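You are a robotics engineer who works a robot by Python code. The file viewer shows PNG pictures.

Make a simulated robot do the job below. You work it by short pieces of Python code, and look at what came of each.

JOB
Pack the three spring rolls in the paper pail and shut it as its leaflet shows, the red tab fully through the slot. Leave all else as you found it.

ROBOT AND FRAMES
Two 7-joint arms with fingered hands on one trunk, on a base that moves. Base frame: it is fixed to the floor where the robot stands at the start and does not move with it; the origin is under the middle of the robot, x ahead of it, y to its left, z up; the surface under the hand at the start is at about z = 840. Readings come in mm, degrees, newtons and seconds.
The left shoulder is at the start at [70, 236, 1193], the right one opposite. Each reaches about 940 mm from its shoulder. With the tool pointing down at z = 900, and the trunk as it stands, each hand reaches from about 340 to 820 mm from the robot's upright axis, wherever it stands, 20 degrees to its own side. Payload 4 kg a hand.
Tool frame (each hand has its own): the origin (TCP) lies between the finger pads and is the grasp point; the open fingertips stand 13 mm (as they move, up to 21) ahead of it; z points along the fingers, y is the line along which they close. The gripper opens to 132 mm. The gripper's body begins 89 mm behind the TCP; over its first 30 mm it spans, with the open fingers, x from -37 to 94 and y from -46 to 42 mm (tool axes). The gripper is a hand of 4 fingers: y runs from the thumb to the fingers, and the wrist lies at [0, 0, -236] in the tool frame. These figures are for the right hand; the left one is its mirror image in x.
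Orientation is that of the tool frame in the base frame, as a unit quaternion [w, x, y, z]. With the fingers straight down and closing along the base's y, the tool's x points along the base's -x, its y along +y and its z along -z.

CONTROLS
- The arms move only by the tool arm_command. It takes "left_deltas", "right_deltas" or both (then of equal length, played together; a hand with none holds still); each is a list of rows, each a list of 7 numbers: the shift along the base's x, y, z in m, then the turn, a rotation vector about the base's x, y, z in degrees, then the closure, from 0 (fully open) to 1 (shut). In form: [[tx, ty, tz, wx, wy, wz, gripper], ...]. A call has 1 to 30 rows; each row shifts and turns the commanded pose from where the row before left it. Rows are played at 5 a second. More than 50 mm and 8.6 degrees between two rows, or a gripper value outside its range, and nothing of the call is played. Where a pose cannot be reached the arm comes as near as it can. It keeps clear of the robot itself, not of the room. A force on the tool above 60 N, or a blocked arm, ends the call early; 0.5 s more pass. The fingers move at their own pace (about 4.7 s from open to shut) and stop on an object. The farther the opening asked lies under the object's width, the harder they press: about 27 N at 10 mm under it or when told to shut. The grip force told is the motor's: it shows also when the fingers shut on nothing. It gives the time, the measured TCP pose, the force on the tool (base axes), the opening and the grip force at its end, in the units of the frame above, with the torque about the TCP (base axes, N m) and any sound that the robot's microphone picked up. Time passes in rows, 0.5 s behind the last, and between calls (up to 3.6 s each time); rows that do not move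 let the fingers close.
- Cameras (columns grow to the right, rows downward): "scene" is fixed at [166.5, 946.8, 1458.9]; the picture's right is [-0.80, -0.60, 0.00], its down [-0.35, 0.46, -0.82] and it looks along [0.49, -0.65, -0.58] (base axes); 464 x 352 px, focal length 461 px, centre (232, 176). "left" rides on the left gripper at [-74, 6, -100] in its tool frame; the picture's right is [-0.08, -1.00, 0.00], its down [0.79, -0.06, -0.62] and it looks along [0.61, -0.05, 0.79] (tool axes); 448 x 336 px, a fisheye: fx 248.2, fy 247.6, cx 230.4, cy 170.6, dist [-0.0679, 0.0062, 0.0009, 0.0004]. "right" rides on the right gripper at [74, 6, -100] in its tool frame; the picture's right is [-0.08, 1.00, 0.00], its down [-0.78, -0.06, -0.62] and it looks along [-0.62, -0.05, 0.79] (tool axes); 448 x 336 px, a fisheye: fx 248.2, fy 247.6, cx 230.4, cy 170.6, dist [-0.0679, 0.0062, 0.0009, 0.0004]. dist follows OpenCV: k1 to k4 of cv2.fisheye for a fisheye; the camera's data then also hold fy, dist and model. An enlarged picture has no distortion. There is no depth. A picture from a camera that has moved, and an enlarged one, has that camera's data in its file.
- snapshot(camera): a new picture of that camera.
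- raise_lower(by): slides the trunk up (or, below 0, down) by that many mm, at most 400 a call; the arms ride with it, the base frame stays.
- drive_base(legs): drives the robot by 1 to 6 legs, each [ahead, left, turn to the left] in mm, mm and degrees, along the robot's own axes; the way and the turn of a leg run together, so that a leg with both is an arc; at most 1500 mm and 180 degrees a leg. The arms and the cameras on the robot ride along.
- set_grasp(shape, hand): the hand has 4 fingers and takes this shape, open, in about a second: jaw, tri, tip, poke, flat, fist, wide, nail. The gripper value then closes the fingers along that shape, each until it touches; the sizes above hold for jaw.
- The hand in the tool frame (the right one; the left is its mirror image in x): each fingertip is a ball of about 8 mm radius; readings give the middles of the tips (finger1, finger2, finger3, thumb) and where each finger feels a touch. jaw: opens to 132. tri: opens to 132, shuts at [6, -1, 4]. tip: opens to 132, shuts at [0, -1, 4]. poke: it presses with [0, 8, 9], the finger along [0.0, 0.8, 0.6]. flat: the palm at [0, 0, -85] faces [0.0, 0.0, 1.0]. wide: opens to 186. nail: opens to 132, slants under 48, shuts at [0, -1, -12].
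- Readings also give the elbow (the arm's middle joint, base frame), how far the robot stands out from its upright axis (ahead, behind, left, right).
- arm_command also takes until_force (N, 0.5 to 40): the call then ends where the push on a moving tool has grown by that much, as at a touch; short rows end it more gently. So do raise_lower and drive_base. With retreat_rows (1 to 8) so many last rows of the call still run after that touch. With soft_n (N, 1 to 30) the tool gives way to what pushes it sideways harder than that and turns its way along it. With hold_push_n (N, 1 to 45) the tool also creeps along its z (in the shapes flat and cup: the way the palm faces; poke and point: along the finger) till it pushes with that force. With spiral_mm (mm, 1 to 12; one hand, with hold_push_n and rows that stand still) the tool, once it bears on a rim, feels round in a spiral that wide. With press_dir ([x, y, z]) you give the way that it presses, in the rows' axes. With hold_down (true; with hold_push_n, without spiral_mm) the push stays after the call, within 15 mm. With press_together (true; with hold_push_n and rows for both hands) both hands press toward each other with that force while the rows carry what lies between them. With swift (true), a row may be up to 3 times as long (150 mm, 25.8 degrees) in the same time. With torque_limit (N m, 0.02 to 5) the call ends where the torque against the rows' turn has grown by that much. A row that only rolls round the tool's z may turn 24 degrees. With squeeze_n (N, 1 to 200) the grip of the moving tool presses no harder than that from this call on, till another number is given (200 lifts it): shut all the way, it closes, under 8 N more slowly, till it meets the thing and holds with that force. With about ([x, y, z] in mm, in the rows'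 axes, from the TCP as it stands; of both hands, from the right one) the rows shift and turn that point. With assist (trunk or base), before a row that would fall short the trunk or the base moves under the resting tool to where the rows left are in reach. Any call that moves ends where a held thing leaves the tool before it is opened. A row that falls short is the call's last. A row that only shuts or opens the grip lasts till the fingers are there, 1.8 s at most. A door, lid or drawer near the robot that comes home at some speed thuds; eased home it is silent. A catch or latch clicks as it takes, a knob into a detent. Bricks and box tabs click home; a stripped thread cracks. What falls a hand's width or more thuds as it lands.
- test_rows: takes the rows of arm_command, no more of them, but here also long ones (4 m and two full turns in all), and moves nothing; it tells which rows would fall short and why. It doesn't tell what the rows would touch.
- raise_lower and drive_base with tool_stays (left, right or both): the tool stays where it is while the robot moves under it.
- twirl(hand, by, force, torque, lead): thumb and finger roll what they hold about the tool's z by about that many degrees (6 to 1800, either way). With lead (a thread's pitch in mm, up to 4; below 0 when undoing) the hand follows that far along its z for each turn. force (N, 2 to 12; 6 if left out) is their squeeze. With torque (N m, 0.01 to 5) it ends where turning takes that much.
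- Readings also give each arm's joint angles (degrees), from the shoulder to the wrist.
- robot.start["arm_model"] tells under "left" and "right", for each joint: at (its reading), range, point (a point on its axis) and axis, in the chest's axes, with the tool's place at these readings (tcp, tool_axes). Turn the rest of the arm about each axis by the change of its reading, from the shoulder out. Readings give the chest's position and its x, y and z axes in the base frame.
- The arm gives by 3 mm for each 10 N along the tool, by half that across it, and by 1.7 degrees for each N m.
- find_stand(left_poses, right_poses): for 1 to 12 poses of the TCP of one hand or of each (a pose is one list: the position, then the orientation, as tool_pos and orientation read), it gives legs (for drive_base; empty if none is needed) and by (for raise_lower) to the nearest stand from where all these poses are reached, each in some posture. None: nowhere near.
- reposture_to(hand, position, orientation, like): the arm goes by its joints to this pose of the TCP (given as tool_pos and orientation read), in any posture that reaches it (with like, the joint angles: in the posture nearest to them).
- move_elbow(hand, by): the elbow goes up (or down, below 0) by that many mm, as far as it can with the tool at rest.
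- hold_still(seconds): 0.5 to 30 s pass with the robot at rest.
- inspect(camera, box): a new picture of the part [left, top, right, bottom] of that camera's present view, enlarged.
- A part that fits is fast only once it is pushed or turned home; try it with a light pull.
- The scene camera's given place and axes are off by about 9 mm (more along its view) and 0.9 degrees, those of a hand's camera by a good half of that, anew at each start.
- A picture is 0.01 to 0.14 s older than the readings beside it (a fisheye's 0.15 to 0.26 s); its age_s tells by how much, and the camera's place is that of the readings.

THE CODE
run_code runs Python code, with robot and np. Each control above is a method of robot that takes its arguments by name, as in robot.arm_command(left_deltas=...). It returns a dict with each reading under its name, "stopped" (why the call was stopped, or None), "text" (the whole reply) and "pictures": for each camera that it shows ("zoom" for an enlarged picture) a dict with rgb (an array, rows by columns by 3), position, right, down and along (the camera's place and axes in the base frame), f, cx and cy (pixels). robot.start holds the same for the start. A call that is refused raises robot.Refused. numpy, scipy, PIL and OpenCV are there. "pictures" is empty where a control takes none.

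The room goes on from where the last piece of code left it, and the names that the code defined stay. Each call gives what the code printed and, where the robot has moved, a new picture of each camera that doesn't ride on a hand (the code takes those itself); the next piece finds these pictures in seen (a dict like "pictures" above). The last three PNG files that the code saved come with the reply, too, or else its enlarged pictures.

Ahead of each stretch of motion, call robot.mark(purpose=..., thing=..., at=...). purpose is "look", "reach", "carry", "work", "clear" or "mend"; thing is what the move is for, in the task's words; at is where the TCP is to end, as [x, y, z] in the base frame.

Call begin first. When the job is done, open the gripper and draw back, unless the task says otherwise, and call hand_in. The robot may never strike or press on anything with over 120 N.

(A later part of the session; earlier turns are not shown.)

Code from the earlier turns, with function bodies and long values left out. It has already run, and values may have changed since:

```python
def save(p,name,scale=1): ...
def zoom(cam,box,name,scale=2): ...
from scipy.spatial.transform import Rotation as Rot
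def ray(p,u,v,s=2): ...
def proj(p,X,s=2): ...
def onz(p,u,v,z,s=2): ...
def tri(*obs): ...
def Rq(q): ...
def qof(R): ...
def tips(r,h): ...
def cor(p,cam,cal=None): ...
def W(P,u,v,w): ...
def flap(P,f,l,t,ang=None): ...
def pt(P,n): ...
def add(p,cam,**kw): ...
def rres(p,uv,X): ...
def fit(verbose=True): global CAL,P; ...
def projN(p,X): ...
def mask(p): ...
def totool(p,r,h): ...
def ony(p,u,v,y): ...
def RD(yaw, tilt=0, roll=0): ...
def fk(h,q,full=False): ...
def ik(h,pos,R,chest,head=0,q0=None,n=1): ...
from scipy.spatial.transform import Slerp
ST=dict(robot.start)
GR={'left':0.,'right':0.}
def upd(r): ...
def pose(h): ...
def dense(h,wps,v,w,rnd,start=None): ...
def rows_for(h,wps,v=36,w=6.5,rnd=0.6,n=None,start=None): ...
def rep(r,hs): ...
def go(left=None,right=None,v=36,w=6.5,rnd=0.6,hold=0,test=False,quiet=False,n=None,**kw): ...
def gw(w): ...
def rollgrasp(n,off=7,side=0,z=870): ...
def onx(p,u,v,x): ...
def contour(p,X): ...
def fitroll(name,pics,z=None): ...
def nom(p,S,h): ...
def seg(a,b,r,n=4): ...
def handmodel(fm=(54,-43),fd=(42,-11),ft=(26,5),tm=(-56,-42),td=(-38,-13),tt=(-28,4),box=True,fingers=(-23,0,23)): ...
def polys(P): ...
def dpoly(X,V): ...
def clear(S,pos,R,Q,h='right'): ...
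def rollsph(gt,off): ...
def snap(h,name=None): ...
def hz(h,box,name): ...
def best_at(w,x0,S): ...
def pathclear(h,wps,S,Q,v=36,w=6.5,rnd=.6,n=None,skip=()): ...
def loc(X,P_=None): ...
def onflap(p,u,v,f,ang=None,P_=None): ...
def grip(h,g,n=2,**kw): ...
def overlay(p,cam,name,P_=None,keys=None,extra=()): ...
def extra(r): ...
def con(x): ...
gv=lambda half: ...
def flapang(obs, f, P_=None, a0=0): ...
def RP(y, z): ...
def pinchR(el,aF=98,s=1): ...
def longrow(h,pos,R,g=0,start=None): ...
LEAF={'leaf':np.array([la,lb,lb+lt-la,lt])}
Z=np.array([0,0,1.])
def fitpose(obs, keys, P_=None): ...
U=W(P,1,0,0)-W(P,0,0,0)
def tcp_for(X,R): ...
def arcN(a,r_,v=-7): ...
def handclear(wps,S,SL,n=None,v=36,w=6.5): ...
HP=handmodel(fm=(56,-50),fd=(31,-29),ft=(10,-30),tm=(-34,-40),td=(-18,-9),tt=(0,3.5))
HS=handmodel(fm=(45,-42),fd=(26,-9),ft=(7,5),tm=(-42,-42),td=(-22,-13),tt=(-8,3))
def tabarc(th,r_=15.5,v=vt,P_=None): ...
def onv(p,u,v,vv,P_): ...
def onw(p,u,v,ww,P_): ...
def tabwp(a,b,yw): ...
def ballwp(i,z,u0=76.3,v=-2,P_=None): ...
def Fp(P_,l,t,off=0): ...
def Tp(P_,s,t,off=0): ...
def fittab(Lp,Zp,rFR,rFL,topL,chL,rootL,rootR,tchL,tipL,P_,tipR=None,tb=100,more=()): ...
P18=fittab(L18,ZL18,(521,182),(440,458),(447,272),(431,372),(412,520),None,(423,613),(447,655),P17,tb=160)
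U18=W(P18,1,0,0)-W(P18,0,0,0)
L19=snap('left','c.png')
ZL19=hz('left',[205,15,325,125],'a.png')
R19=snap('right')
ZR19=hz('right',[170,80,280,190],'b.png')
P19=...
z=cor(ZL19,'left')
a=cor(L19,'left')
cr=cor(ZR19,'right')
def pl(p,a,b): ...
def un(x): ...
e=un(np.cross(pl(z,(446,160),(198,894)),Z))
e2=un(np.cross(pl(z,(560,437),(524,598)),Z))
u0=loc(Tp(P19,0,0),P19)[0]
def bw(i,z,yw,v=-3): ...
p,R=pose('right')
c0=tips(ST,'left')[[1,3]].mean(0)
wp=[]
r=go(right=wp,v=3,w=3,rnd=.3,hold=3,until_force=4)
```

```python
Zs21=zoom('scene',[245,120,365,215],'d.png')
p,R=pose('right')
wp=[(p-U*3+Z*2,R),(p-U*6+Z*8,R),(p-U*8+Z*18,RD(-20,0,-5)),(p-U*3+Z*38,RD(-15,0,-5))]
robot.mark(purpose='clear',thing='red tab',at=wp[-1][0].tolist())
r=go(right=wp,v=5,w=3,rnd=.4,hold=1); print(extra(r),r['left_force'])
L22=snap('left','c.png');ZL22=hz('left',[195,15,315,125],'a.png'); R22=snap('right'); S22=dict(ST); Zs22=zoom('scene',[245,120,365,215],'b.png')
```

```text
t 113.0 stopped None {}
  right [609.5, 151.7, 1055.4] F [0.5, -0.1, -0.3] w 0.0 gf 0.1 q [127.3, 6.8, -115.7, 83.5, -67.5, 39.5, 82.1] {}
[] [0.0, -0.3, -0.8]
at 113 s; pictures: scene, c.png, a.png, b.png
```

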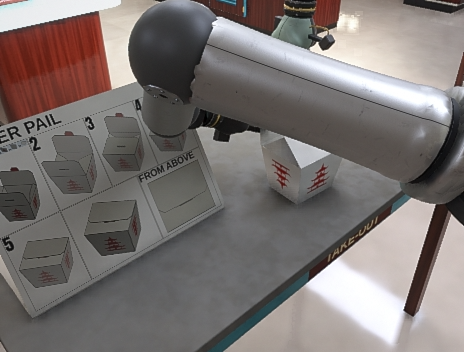

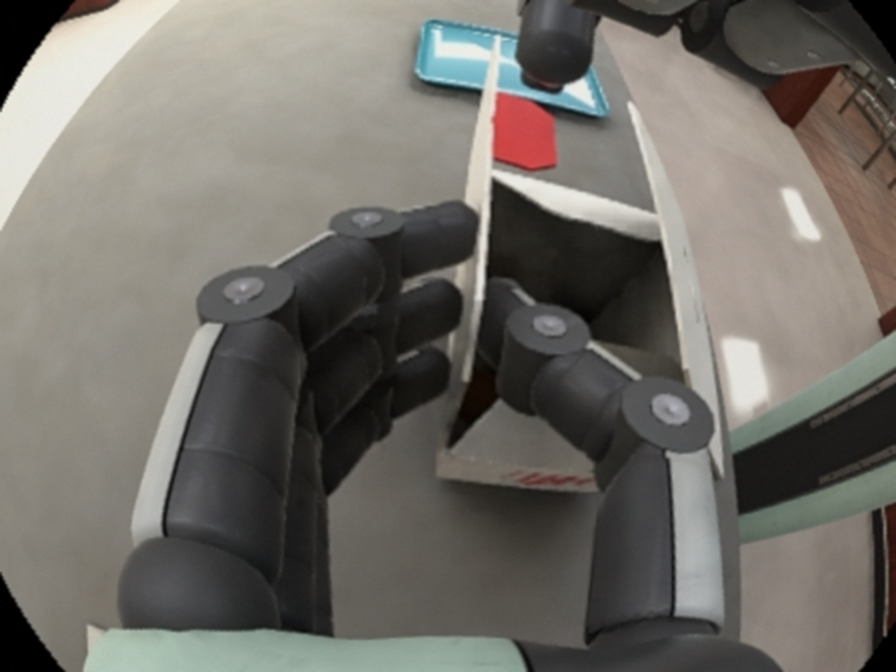

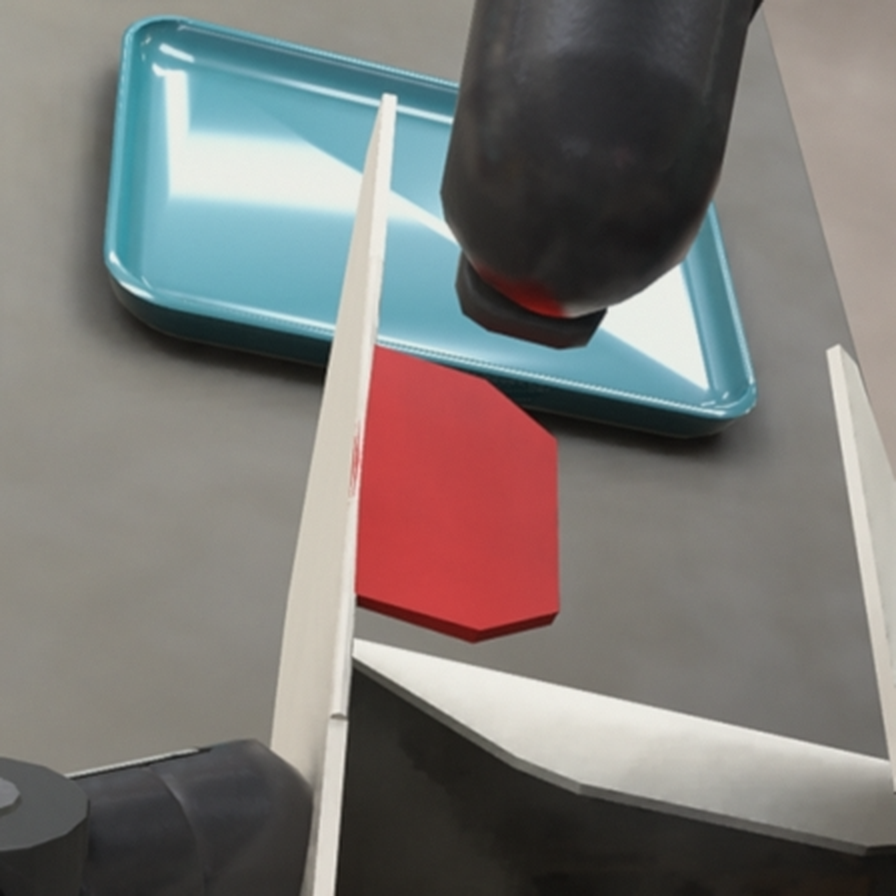

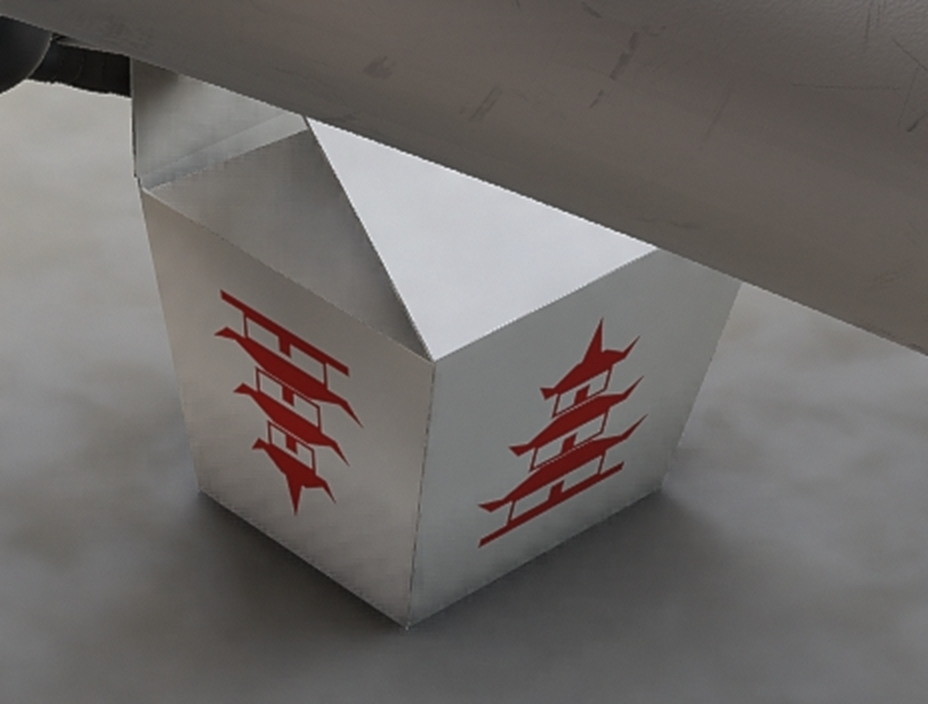

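```python
cs=cor(Zs22,'scene')
P22=fittab(L22,ZL22,(491,170),(441,449),(479,299),(467,380),(356,595),(377,347),(476,630),(559,612),dict(P19,yaw=-14,cx=557,cy=167,aF=95),tipR=(556,439),tb=95,more=[(cs,(407,630),'b_NL'),(cs,(662,487),'b_NR'),(cs,(199,490),'b_FL'),(cs,(435,362),'r_NL'),(cs,(143,188),'r_FL')])
z=cor(ZL22,'left'); a=cor(L22,'left'); U22=W(P22,1,0,0)-W(P22,0,0,0)
e=un(np.cross(pl(z,(390,96),(324,894)),Z)); print('yaw',np.degrees(np.arctan(-e[0]/e[1])))
for nm,p,A,B in [('tabL',z,(356,595),(476,630)),('tabR',z,(377,347),(485,379)),('flap side',a,(467,380),(441,446))]:
    d=un(np.cross(pl(p,A,B),e)); d*=np.sign(d[2]-.5*d@U22); print(nm,np.degrees(np.arctan2(d[2],-d@U22)))
P22['aN']=44
overlay(R22,'right','a.png',P22)
```

```text
{'cx': 553.1, 'cy': 171.2, 'z0': 845.5, 'yaw': -15.2, 'aF': 98.3, 'tb': 103.4} [5.2 5.9 1.  0.8 0.2 0.6 0.1 0.2 0.1 0.2 0.6 0.1 0.2 0.1 0.4 0.9 0.8 1.9 2.4]
yaw -15.054749522065814
tabL -3.6690836309827346
tabR -1.9867571719033945
flap side 93.74959549726135
at 113 s; pictures: a.png
```

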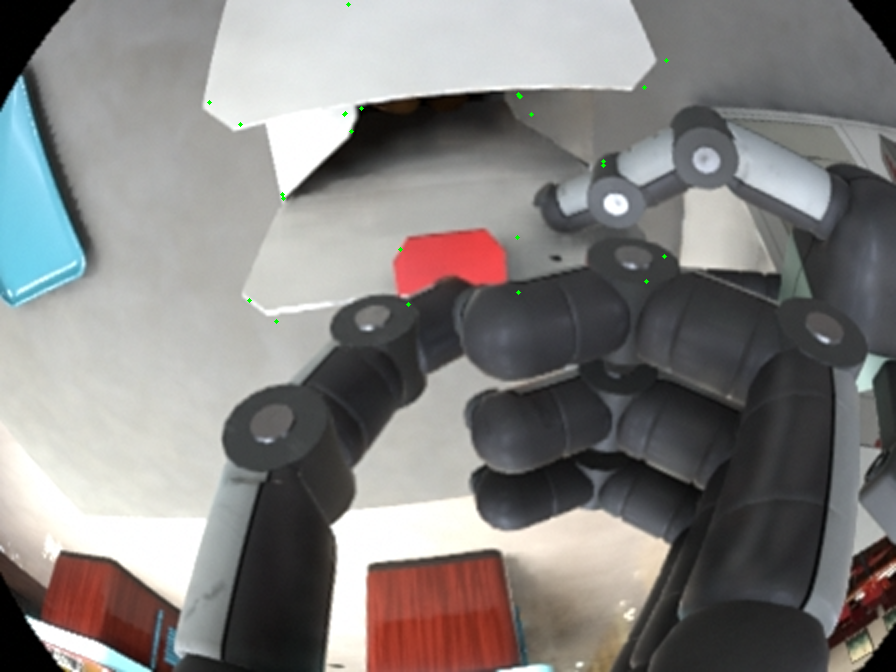

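```python
W0=W
def W(P,u,v,w):
    x=np.array([u,v,P['h']+w],float)
    if P.get('rx') or P.get('ry'): x=Rot.from_rotvec(np.radians([P.get('rx',0),P.get('ry',0),0])).apply(x)
    a=np.radians(P['yaw']); return np.array([P['cx']+x[0]*np.cos(a)-x[1]*np.sin(a),P['cy']+x[0]*np.sin(a)+x[1]*np.cos(a),P['z0']+x[2]])
cr=cor(R22,'right')
ob=[(a,(491,170),'r_FR'),(a,(441,449),'r_FL'),(a,(479,299),lambda q:Fp(q,75.8,57.3)),(a,(467,380),lambda q:Fp(q,64,69.2)),(z,(390,96),lambda q:Fp(q,75.8,-57.3))]
ob+=[(z,(356,595),lambda q:Tp(q,0.7,16,.7)),(z,(377,347),lambda q:Tp(q,0.7,-16,.7)),(z,(476,630),lambda q:Tp(q,10.8,16,.7)),(z,(485,379),lambda q:Tp(q,10.8,-16,.7)),(z,(559,612),lambda q:Tp(q,17.8,11,.7)),(z,(556,439),lambda q:Tp(q,17.8,-11,.7))]*2
ob+=[(cs,(407,630),'b_NL'),(cs,(662,487),'b_NR'),(cs,(199,490),'b_FL'),(cs,(435,362),'r_NL'),(cs,(143,188),'r_FL'),(cr,(284,201),'r_FR'),(cr,(268,313),lambda q:Fp(q,75.8,-57.3)),(cr,(234,129),'top_NR'),(cr,(633,88),'top_NL')]
P22=fitpose(ob,['cx','cy','z0','yaw','rx','ry','aF','tb','aN'],dict(P22,rx=.1,ry=.1))
print([round(pt(P22,'b_'+k)[2],1) for k in ('NL','NR','FL','FR')])
```

```text
{'cx': 554.4, 'cy': 168.4, 'z0': 843.2, 'yaw': -15.1, 'rx': -0.0, 'ry': 0.1, 'aF': 95.9, 'tb': 99.2, 'aN': 45.1} [7.7 2.9 1.6 1.9 0.5 0.2 0.2 0.1 0.2 0.3 0.1 0.2 0.2 0.1 0.2 0.3 0.1 0.5 0.9 1.2 2.  2.6 1.5 1.  0.1 0.7]
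[np.float64(843.2), np.float64(843.3), np.float64(843.0), np.float64(843.1)]
at 113 s; pictures: none, as the robot has not moved
```

```python
P=dict(P22,rx=0,ry=0,z0=842.9,aF=96.5); Q=polys(P); U=W(P,1,0,0)-W(P,0,0,0); V=W(P,0,1,0)-W(P,0,0,0)
HS2=handmodel(fm=(49,-43),fd=(32,-10),ft=(15,5),tm=(-46,-43),td=(-28,-14),tt=(-17,3))
ch=ST['chest position']; hd=ST['robot x, y, heading'][2]
def holdR(yw,el,ro=0):
    return Rot.from_euler('z',yw,degrees=True)*pinchR(el,90+ro)
for yw,el,ro in [(0,25,0),(15,30,0),(25,30,0),(25,40,0),(35,35,0),(35,45,0)]:
    R=holdR(yw,el,ro); X=W(P,-33,50,11)-R.apply([23,15,5])
    cN=clear(HS2,X,R,polys(dict(P,aN=0,aF=0)),'left'); cF=min(clear(HS2,X,R,polys(dict(P,aF=a_)),'left')['fF'] for a_ in range(0,90,10))
    print(yw,el,ik('left',X,R,ch,hd,ST['left_joint angles']),round(cN['fN'],1),round(cF,1),'cam',loc(X+R.apply([-74,6,-100])),robot.test_rows(left_deltas=[longrow('left',X,R,1)])['text'].split('\n')[0][:100])
```

```text
0 25 (array([ -53.7,  147. ,    9.7,  110.8,   42.8,   38.2, -172. ]), np.float64(32.5), np.float64(0.0)) 2.0 -5.9 cam [-42.  104.2 143.3] left hand would fall short: row 1 (row 1: joint 2, 7 at its end (1 is at the shoulder); short by 68.
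15 30 (array([ -42. ,  147. ,    9.1,  126.9,   27.2,   14.9, -172. ]), np.float64(24.1), np.float64(0.0)) 2.0 -4.4 cam [-52.7  88.7 147.5] left hand would fall short: row 1 (row 1: joint 2, 7 at its end (1 is at the shoulder); short by 63.
25 30 (array([ -40.5,  147. ,    8.3,  133.7,   26.5,    0.5, -172. ]), np.float64(15.7), np.float64(0.0)) 2.0 -3.1 cam [-59.1  84.7 147.5] left hand would fall short: row 1 (row 1: joint 2, 7 at its end (1 is at the shoulder); short by 55.
25 40 (array([ -41.2,  140.3,   20.8,  134.2,    6.3,    0.1, -172. ]), np.float64(0.0), np.float64(0.0)) 2.0 -5.1 cam [-48.8  62.6 152.8] every row is in reach
35 35 (array([ -46.1,  133.3,   24.7,  139.4,    4.8,  -13.8, -172. ]), np.float64(0.0), np.float64(0.0)) 2.0 -2.7 cam [-57.8  69.7 150.7] every row is in reach
35 45 (array([ -47.8,  134.6,   39.1,  137.3,  -15.7,   -9.9, -159.6]), np.float64(0.0), np.float64(6.7)) 2.0 -6.0 cam [-43.6  49.5 153.8] every row is in reach
at 113 s; pictures: scene
```

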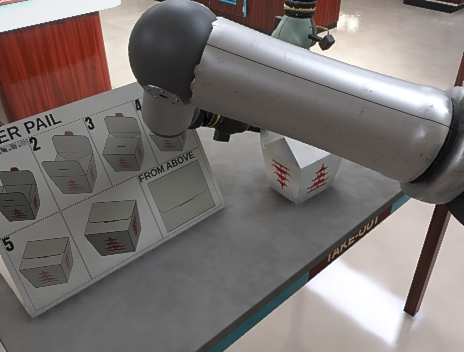

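```python
def Fpoly(P_): return np.array([Fp(P_,l,t) for l,t in [(0,69.2),(0,-69.2),(64,-69.2),(75.8,-57.3),(75.8,57.3),(64,69.2)]])
def Tpoly(P_): return np.array([Tp(P_,s,t) for s,t in [(0,16),(0,-16),(17.8,-16),(17.8,16)]])
SW={f'{k}{a_}':f(dict(P,aF=a_)) for a_ in range(0,90,8) for k,f in (('F',Fpoly),('T',Tpoly))}
Rc=RD(P['yaw'],0,-20)
RH=np.concatenate([np.c_[tcp_for(X,Rc)+Rc.apply(HP[:,:3]),HP[:,3]] for X in (W(P,0,-10,15),W(P,10,-10,45),W(P,35,-10,65))])
HS1=handmodel(fm=(46,-42),fd=(28,-9),ft=(10,5),tm=(-43,-42),td=(-24,-13),tt=(-12,3))
for yw in (25,40,55):
  for el in (30,42):
    for ro in (-25,0,25):
        R=holdR(yw,el,0)*Rot.from_euler('z',ro,degrees=True); X=W(P,-36,48,11)-R.apply([23,10,5])
        XS=X+R.apply(HS1[:,:3]*[-1,1,1])
        cN=clear(HS1,X,R,polys(dict(P,aN=0)),'left')['fN']; cF=min(clear(HS1,X,R,SW,'left').values()); cH=(np.linalg.norm(XS[:,None]-RH[None,:,:3],axis=-1)-HS1[:,3:4]-RH[None,:,3]).min()
        q,e,m=ik('left',X,R,ch,hd,ST['left_joint angles'])
        print(yw,el,ro,q,e,m,'N',round(cN,1),'F',round(cF,1),'H',round(cH))
```

```text
25 30 -25 [ -47.8  131.1   20.5  132.5   12.7    2.  -157.4] 0.0 11.5 N 0.9 F -5.6 H 15
25 30 0 [ -40.6  147.     8.4  133.4   26.6    0.6 -172. ] 15.4 0.0 N 2.0 F -0.6 H 3
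25 30 25 [ -36.2  147.    25.7  140.4   -1.1  -11.6 -172. ] 67.3 0.0 N 2.0 F 1.1 H 6
25 42 -25 [ -47.4  132.7   33.8  131.9   -8.     2.2 -147.5] 0.0 12.1 N 2.0 F -7.9 H 11
25 42 0 [ -45.2  134.7   30.4  133.7   -5.     0.6 -171.8] 0.0 0.2 N 2.0 F -3.0 H -1
25 42 25 [ -37.6  147.    31.9  138.2  -10.4   -6.5 -172. ] 45.6 0.0 N 2.0 F -0.9 H -2
40 30 -25 [ -49.   130.6   22.4  140.5   11.7  -19.4 -151.6] 0.0 3.5 N 0.9 F -5.3 H 15
40 30 0 [ -42.9  147.     9.5  141.6   28.   -21.7 -172. ] 4.1 0.0 N 2.0 F 2.2 H 6
40 30 25 [ -40.6  147.    26.4  144.    -0.2  -27.7 -172. ] 38.8 0.0 N 2.0 F 5.8 H 4
40 42 -25 [ -48.4  133.    37.8  138.3  -13.6  -15.2 -133.7] 0.0 5.7 N 2.0 F -9.0 H 11
40 42 0 [ -48.3  134.    37.5  139.8  -13.1  -17.1 -157.7] 0.0 4.2 N 2.0 F -1.7 H 4
40 42 25 [ -39.6  147.    28.5  141.6   -5.7  -19.6 -172. ] 13.2 0.0 N 2.0 F 3.2 H -1
55 30 -25 [ -46.6  147.    15.6  144.    23.3  -38.8 -138.9] 9.6 0.0 N 0.9 F -5.0 H 13
55 30 0 [ -48.2  147.    17.4  144.    22.4  -39.4 -163.9] 13.9 0.0 N 2.0 F 4.4 H 10
55 30 25 [ -48.   147.    28.4  144.     2.2  -40.8 -172. ] 23.0 0.0 N 2.0 F 9.5 H 0
55 42 -25 [ -52.4  137.1   46.9  142.6  -26.9  -31.4 -111.7] 0.0 1.4 N 2.0 F -8.4 H 6
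55 42 0 [ -53.5  138.5   48.7  143.6  -28.6  -33.2 -134.3] 0.0 0.4 N 2.0 F -3.8 H 10
55 42 25 [ -66.   133.9   63.4  144.   -40.4  -34.6 -159.2] 2.6 0.0 N 2.0 F 5.6 H -1
at 113 s; pictures: none, as the robot has not moved
```

```python
RH_=holdR(25,32,0)*Rot.from_euler('z',-16,degrees=True); XH=W(P,-38,51,12.5)-RH_.apply([23,10,5])
print(ik('left',XH,RH_,ch,hd,ST['left_joint angles']),{k:round(x) for k,x in clear(HS1,XH,RH_,SW,'left').items() if k[0]=='F'})
Rc=RD(P['yaw']+12,0,-20)
RH=np.concatenate([np.c_[tcp_for(X,Rc)+Rc.apply(HP[:,:3]),HP[:,3]] for X in (W(P,0,-10,15),W(P,10,-10,45),W(P,35,-10,65))])
XS=XH+RH_.apply(HS1[:,:3]*[-1,1,1]); print('hands',(np.linalg.norm(XS[:,None]-RH[None,:,:3],axis=-1)-HS1[:,3:4]-RH[None,:,3]).min())
pL,RLc=pose('left'); zL=RLc.apply([0,0,1])
Rmid=Slerp([0,1],Rot.concatenate([RLc,RH_]))
wl=[(pL-zL*30,RLc,gw(20)),(pL-zL*62,RLc,gw(20)),(W(P,10,108,92),Rmid(0.6),gw(12)),(XH-U*8+V*25+Z*55,RH_,gw(5)),(XH-U*6+Z*42,RH_,gw(5))]
Q2=polys(P); Q2['fF']=Fpoly(P); Q2['tab']=Tpoly(P)
print(pathclear('left',wl,HS2,{**Q2,**LEAF},v=20,w=5))
wr=[(tcp_for(W(P,75,-8,104),Rc),Slerp([0,1],Rot.concatenate([pose('right')[1],Rc]))(0.5)),(tcp_for(W(P,88,-10,96),Rc),Rc),(tcp_for(W(P,84,-10,66),Rc),Rc)]
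print(pathclear('right',wr,HP,{**Q2,**LEAF},n=13))
t=go(left=wl+[(XH,RH_)],right=wr,v=20,w=5,test=True)
for dz in (42,30,20,10,5,0):
    X=XH-U*6*dz/42+Z*dz
    for a_ in range(0,46):
        Vv=polys(dict(P,aN=a_))['fN']; XS=X+RH_.apply(HS1[:,:3]*[-1,1,1]); d=dpoly(XS,Vv)-HS1[:,3]-2
        if d.min()<0: break
    print(dz,a_,loc(XS[d.argmin()]))
```

```text
(array([ -45.8,  131.6,   20.5,  133.6,   10.3,    1.5, -164.9]), np.float64(0.0), np.float64(7.1)) {'F0': 11, 'F8': 8, 'F16': 2, 'F24': -1, 'F32': -1, 'F40': -3, 'F48': 6, 'F56': 15, 'F64': 25, 'F72': 34, 'F80': 42, 'F88': 51}
hands 12.674169425462814
[('fF', 6), ('fF', 6), ('fF', 6), ('fF', 6), ('fF', 6), ('fF', 9), ('fF', 14), ('fF', 20), ('fF', 21), ('fF', 23), ('fF', 26), ('fF', 29), ('fF', 34), ('fN', 35), ('fN', 35), ('fN', 36), ('fN', 35), ('fN', 30), ('fN', 26), ('fN', 23), ('fN', 22), ('fN', 23), ('fN', 23), ('fN', 24), ('fN', 21), ('fN', 17), ('fN', 14), ('fN', 12)]
[('fF', 18), ('fF', 18), ('fF', 17), ('fF', 17), ('fF', 17), ('fF', 16), ('fF', 16), ('fF', 17), ('fF', 17), ('fF', 17), ('fF', 17), ('fF', 17), ('fF', 17), ('fF', 17), ('fF', 17), ('fF', 17), ('fF', 16), ('fF', 15), ('fF', 14), ('fF', 12), ('fF', 11), ('fF', 10), ('fF', 9), ('fF', 9), ('fF', 9), ('fF', 9)]
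16 rows: every row is in reach
left fingertips at the last pose, as now bent (base frame): [[542.0, 207.0, 1000.0], [536.0, 216.0, 979.0], [529.0, 227.0, 960.0], [522.0, 212.0, 983.0]]
right fingertips at the last pose, as now bent (base frame): [[610.0, 135.0, 1050.0], [633.0, 133.0, 1050.0], [656.0, 132.0, 1050.0], [633.0, 136.0, 1012.0]]
42 45 [-34.4  71.5  57.7]
30 45 [-32.7  71.5  45.7]
20 39 [-31.3  71.5  35.7]
10 26 [-29.9  71.5  25.7]
5 17 [-29.2  71.5  20.7]
0 7 [-38.   51.   12.5]
at 113 s; pictures: scene
```

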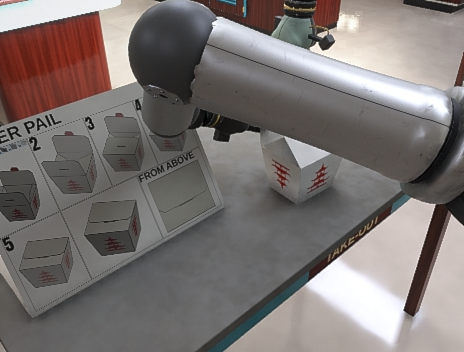

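```python
RH_=holdR(32,35,0)*Rot.from_euler('z',-6,degrees=True); XH=W(P,-39,48,12.5)-RH_.apply([23,10,5])
cF=min(clear(HS1,XH,RH_,SW,'left').values()); print(ik('left',XH,RH_,ch,hd,ST['left_joint angles']),cF)
Rc=RD(P['yaw']+12,0,-24); vr=-12
RH=np.concatenate([np.c_[tcp_for(X,Rc)+Rc.apply(HP[:,:3]),HP[:,3]] for X in (W(P,0,vr,15),W(P,10,vr,45),W(P,35,vr,65))])
XS=XH+RH_.apply(HS1[:,:3]*[-1,1,1]); cH=(np.linalg.norm(XS[:,None]-RH[None,:,:3],axis=-1)-HS1[:,3:4]-RH[None,:,3]).min(); print('hands',cH)
Rmid=Slerp([0,1],Rot.concatenate([RLc,RH_]))
wl=[(pL-zL*30,RLc,gw(20)),(pL-zL*55,RLc,gw(20)),(W(P,10,104,88),Rmid(0.6),gw(14)),(XH-U*8+V*22+Z*52,RH_,gw(5)),(XH-U*6+Z*38,RH_,gw(5))]
wr=[(tcp_for(W(P,75,-8,104),Rc),Slerp([0,1],Rot.concatenate([pose('right')[1],Rc]))(0.5)),(tcp_for(W(P,88,vr,96),Rc),Rc),(tcp_for(W(P,85,vr,68),Rc),Rc)]
t=go(left=wl+[(XH,RH_)],right=wr,v=20,w=5,test=True)
if 'every row' in t['text'] and cF>0 and cH>10:
    robot.mark(purpose='clear',thing='tab flap of the pail',at=(pL-zL*55).tolist())
    r=grip('left',gw(20),1)
    robot.mark(purpose='reach',thing='slot flap and tab flap of the pail',at=XH.tolist())
    r=go(left=wl,right=wr,v=20,w=5,hold=1); print(extra(r),loc(tips(ST,'left')[2]),loc(tips(ST,'right')[3]))
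    L23=snap('left'); overlay(L23,'left','a.png'); R23=snap('right'); overlay(R23,'right','b.png'); S23=dict(ST); Zs23=zoom('scene',[235,85,375,215],'c.png'); overlay(Zs23,'scene','c.png')
```

```text
(array([ -45.7,  132. ,   24.7,  138.1,    4.2,   -9.1, -168. ]), np.float64(0.0), np.float64(4.0)) 0.7962706634137895
hands 14.463304540536878
16 rows: every row is in reach
left fingertips at the last pose, as now bent (base frame): [[536.0, 201.0, 999.0], [532.0, 212.0, 978.0], [528.0, 224.0, 960.0], [518.0, 207.0, 980.0]]
right fingertips at the last pose, as now bent (base frame): [[610.0, 130.0, 1052.0], [633.0, 129.0, 1052.0], [656.0, 127.0, 1052.0], [634.0, 134.0, 1014.0]]
t 114.6 stopped None {}
  left [629.1, 195.6, 996.4] F [0.4, 0.0, 0.4] w 17.7 gf 0.1 q [-63.5, 143.3, 30.2, 94.1, 26.7, 44.5, -170.3] {'left_mean force': [-0.02, -0.2, -0.19]}
t 118.1 stopped None {}
  left [519.8, 214.7, 1021.1] F [-0.5, -0.1, 0.6] w 5.1 gf 0.0 q [-34.7, 134.9, 20.6, 140.8, 5.1, -6.9, -161.5] {}
  right [633.1, 131.5, 1017.6] F [-0.3, -0.3, 0.7] w 0.0 gf 0.1 q [117.3, 21.3, -114.1, 85.7, -53.6, 38.0, 67.5] {}
[] [-43.   48.3  50. ] [ 85.2 -13.6  65.5]
at 118 s; pictures: scene, a.png, b.png, c.png
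```

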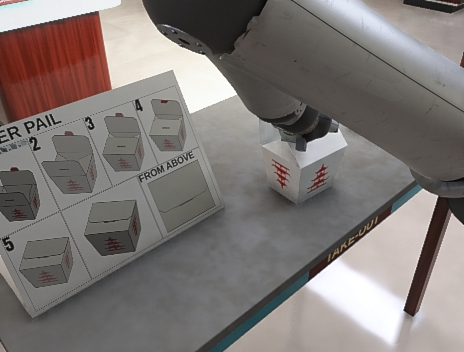

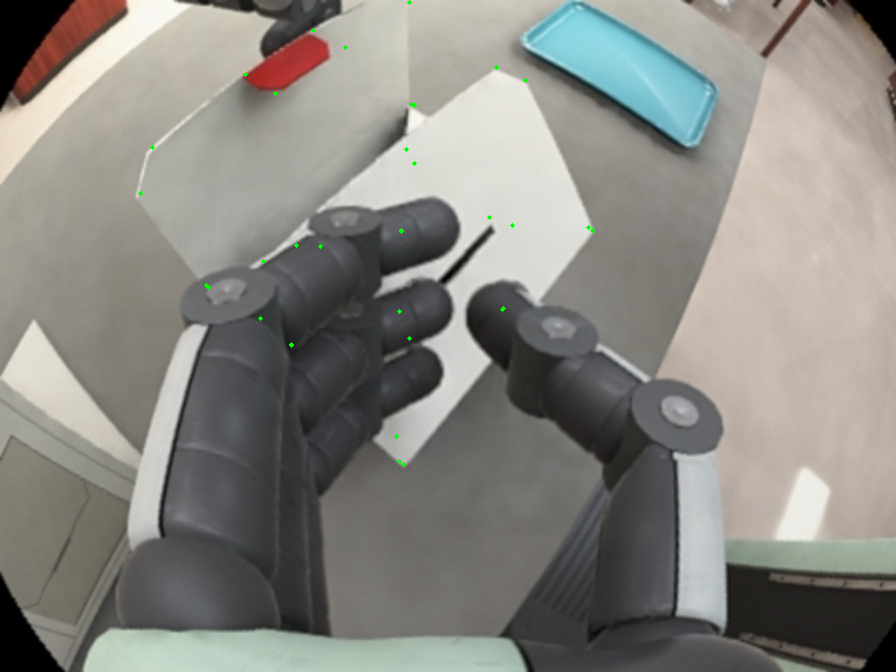

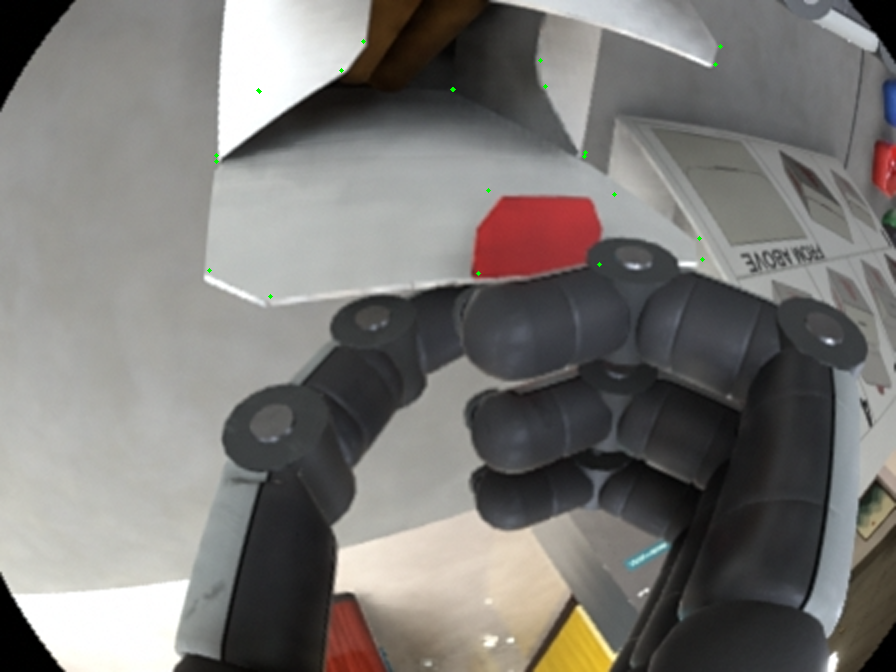

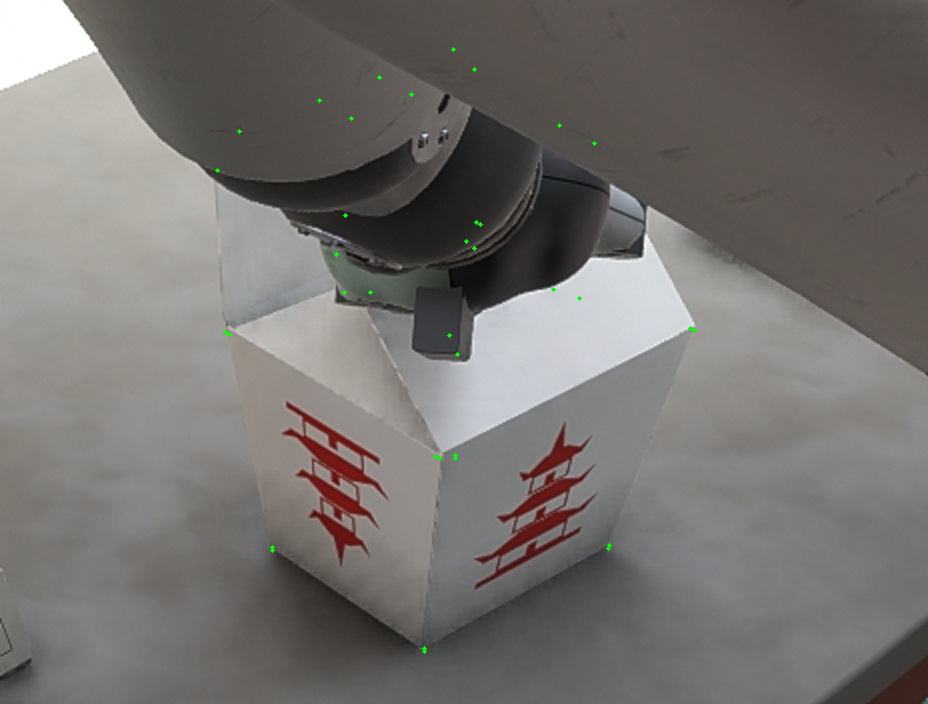

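```python
robot.mark(purpose='work',thing='slot flap of the pail',at=XH.tolist())
r=go(left=[(XH-U*3+Z*18,RH_),(XH+Z*1.5,RH_)],v=5,hold=2,until_force=4); print(extra(r),loc(tips(ST,'left')[2]))
L24=snap('left'); overlay(L24,'left','a.png',dict(P,aN=5)); R24=snap('right'); overlay(R24,'right','b.png',dict(P,aN=5)); S24=dict(ST); Zs24=zoom('scene',[235,85,375,215],'c.png'); overlay(Zs24,'scene','c.png',dict(P,aN=5))
```

```text
t 120.4 stopped None {}
  left [524.8, 214.1, 983.7] F [0.2, -0.6, 2.1] w 5.5 gf 0.1 q [-43.1, 135.5, 20.5, 138.5, 8.8, -9.2, -167.9] {'left_mean force': [0.22, -0.29, 3.14], 'left_touch': [None, None, [28.1, 8.9, 13.8], None]}
[] [-39.3  48.4  13.6]
at 120 s; pictures: scene, a.png, b.png, c.png
```

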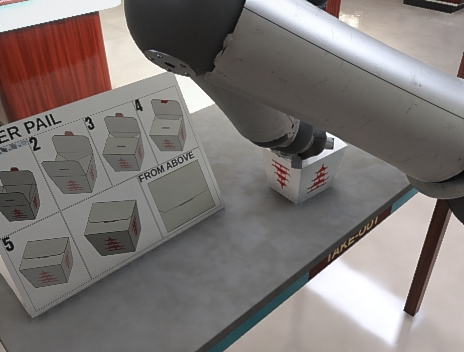

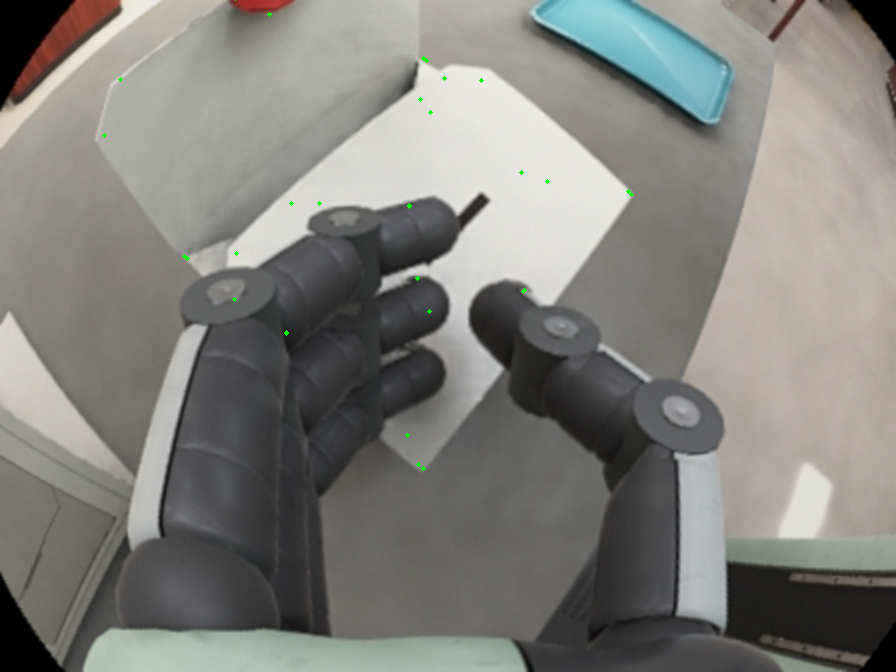

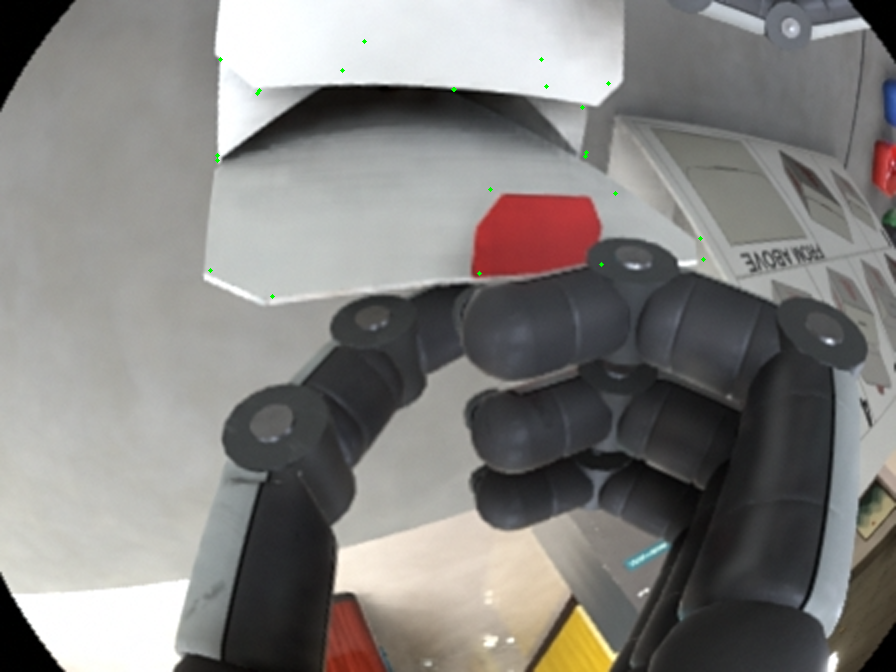

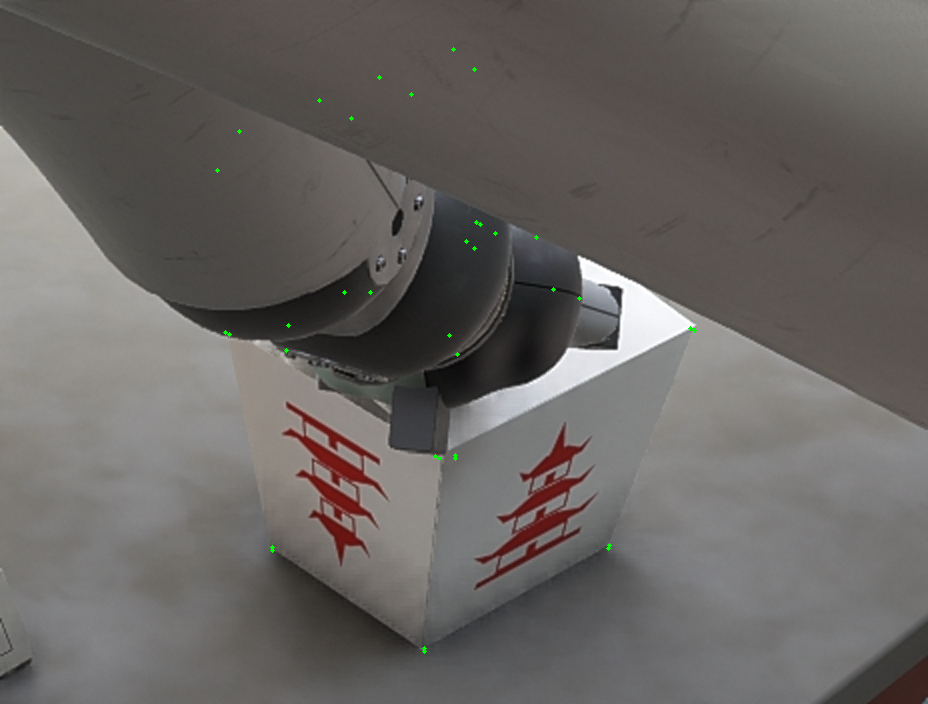

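```python
def ballF(ph,l=56,v=vr):
    du=np.interp(ph,[0,30,60,80,100],[2,5,6.5,8,10]); return Fp(dict(P,aF=ph),l,v,0.7)+U*du+Z*10.5
wp=[(tcp_for(ballF(a_),Rc),Rc) for a_ in (97,85,72,60,48,36,27,20)]
print(handclear(wp,HP,HS1,v=9))
robot.mark(purpose='work',thing='tab flap, red tab into the slot',at=tcp_for(ballF(0),Rc).tolist())
r=go(right=wp,v=9,hold=2); print(extra(r),loc(tips(ST,'right')[3]),r['left_force'])
L25=snap('left','c.png'); ZL25=hz('left',[170,45,280,150],'a.png'); R25=snap('right'); ZR25=hz('right',[185,60,315,170],'b.png'); S25=dict(ST)
```

```text
[82, 78, 74, 68, 63, 57, 50, 44, 37, 31, 26, 23]
t 124.2 stopped None {}
  right [561.0, 153.5, 985.8] F [0.1, 0.6, 0.8] w 0.0 gf 0.0 q [115.3, 27.7, -110.6, 104.2, -51.5, 26.9, 77.2] {'right_mean force': [0.33, 0.07, 0.92], 'right_touch': [None, None, None, [5.6, 3.6, 14.9]]}
[] [  9.9 -11.2  33.7] [0.4, 0.7, 1.0]
at 124 s; pictures: scene, c.png, a.png, b.png
```

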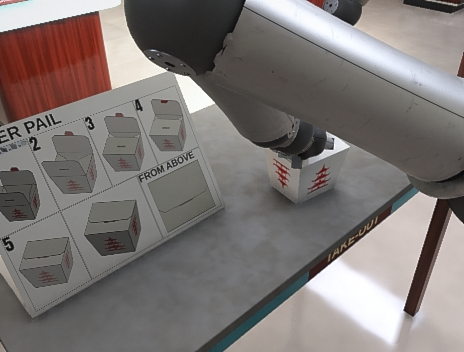

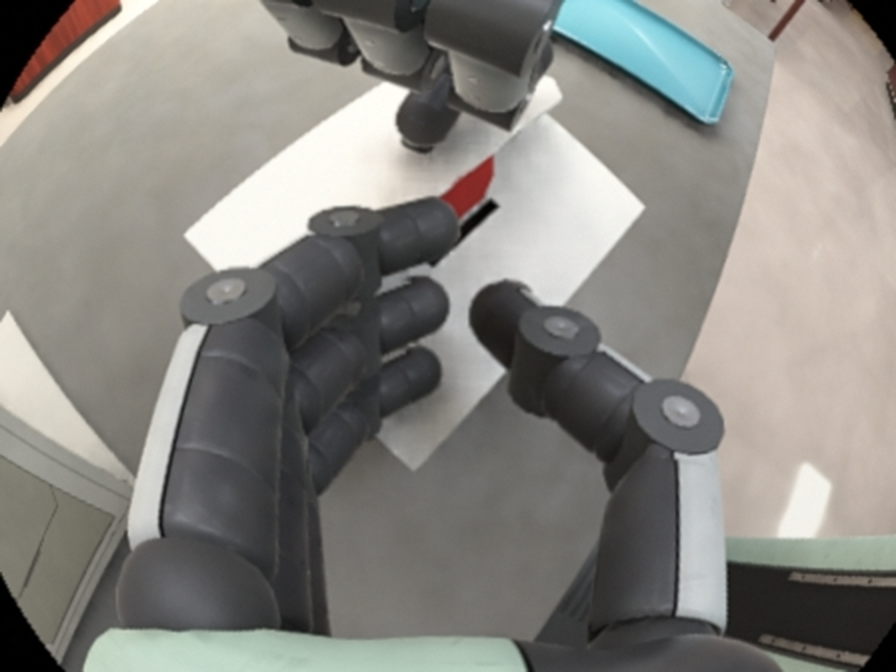

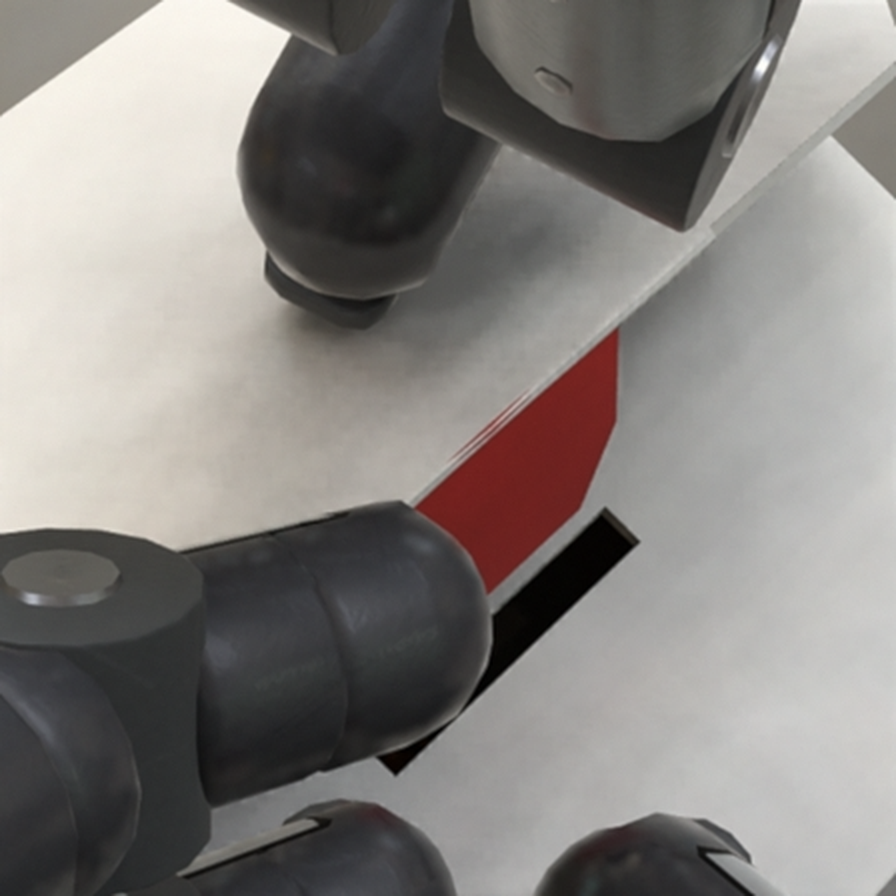

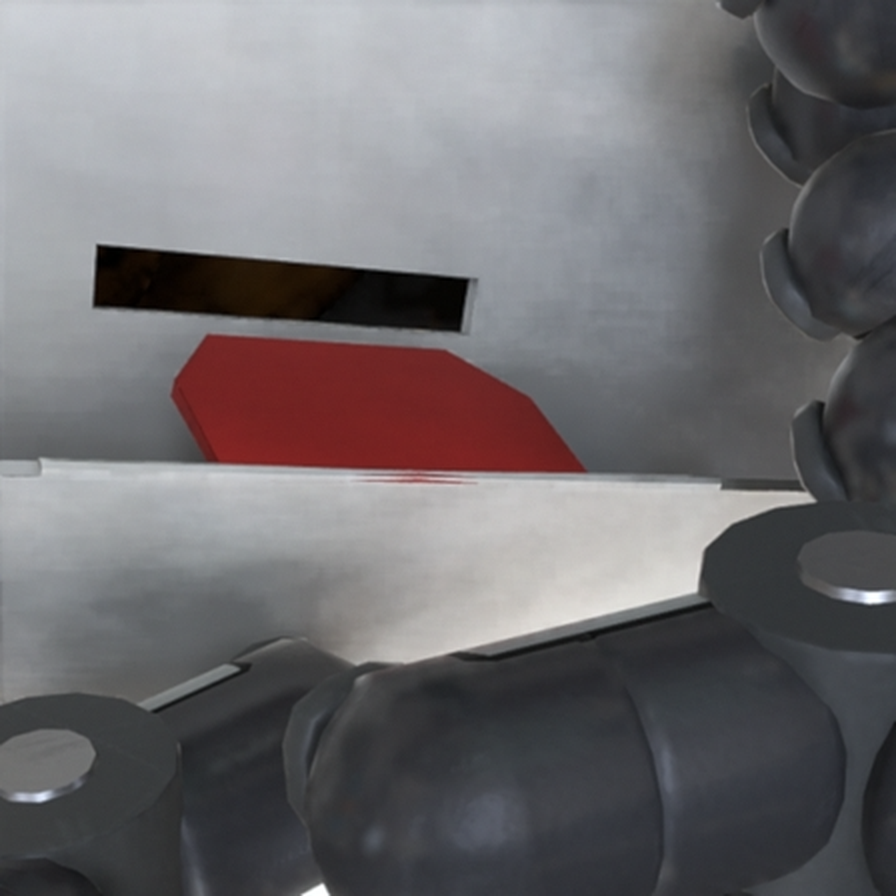

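```python
zl=cor(ZL25,'left'); zr=cor(ZR25,'right')
T_,e=tri((zl,581,509),(zr,208,335)); A_,e1=tri((zl,640,542),(zr,96,243)); B_,e2=tri((zl,606,507),(zr,92,307)); C_,e3=tri((zl,396,776),(zr,478,278))
vv=un(C_-A_); uu=un(np.cross(vv,Z)); print(e,e1,e2,e3,'yaw',np.degrees(np.arctan2(uu[1],uu[0])))
for nm,X in (('tip',T_),('near',A_),('far',B_),('nearL',C_)): print(nm,loc(X),np.array([(X-A_)@uu,(X-A_)@vv,(X-A_)[2]]))
```

```text
[0.4, 0.4] [0.2, 0.2] [0.2, 0.2] [0.3, 0.3] yaw -18.991803103166607
tip [-18.1 -11.9  14. ] [4.2 7.  8.5]
near [-22.8 -18.6   5.5] [0. 0. 0.]
far [-18.  -19.    6.2] [ 4.8 -0.1  0.7]
nearL [-20.3  17.4   5.3] [-0.  36.1 -0.2]
at 124 s; pictures: none, as the robot has not moved
```

```python
def small(h,d,n,hold=2,**kw):
    rows=[[*map(float,np.array(d)/1000/n),0,0,0,GR[h]]]*n+[[0,0,0,0,0,0,GR[h]]]*hold
    r=upd(robot.arm_command(**{h+'_deltas':rows},**kw)); rep(r,[h]); print(extra(r)); return r
r=small('right',-uu*2.2-Z*10,5,until_force=2.5); print(loc(tips(ST,'right')[3]),r['left_force'])
ZL26=hz('left',[170,45,280,150],'a.png'); ZR26=hz('right',[185,60,315,170],'b.png'); S26=dict(ST)
```

```text
t 125.9 stopped None {}
  right [559.9, 155.0, 976.0] F [0.7, -0.6, 1.2] w 0.0 gf 0.1 q [114.2, 27.7, -110.8, 104.6, -51.1, 25.6, 77.1] {'right_mean force': [0.02, 0.05, 1.25], 'right_touch': [None, None, None, [5.8, 1.8, 15.5]]}
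[]
[  7.9 -11.3  24.3] [-0.7, 0.2, -0.3]
at 126 s; pictures: scene, a.png, b.png
```

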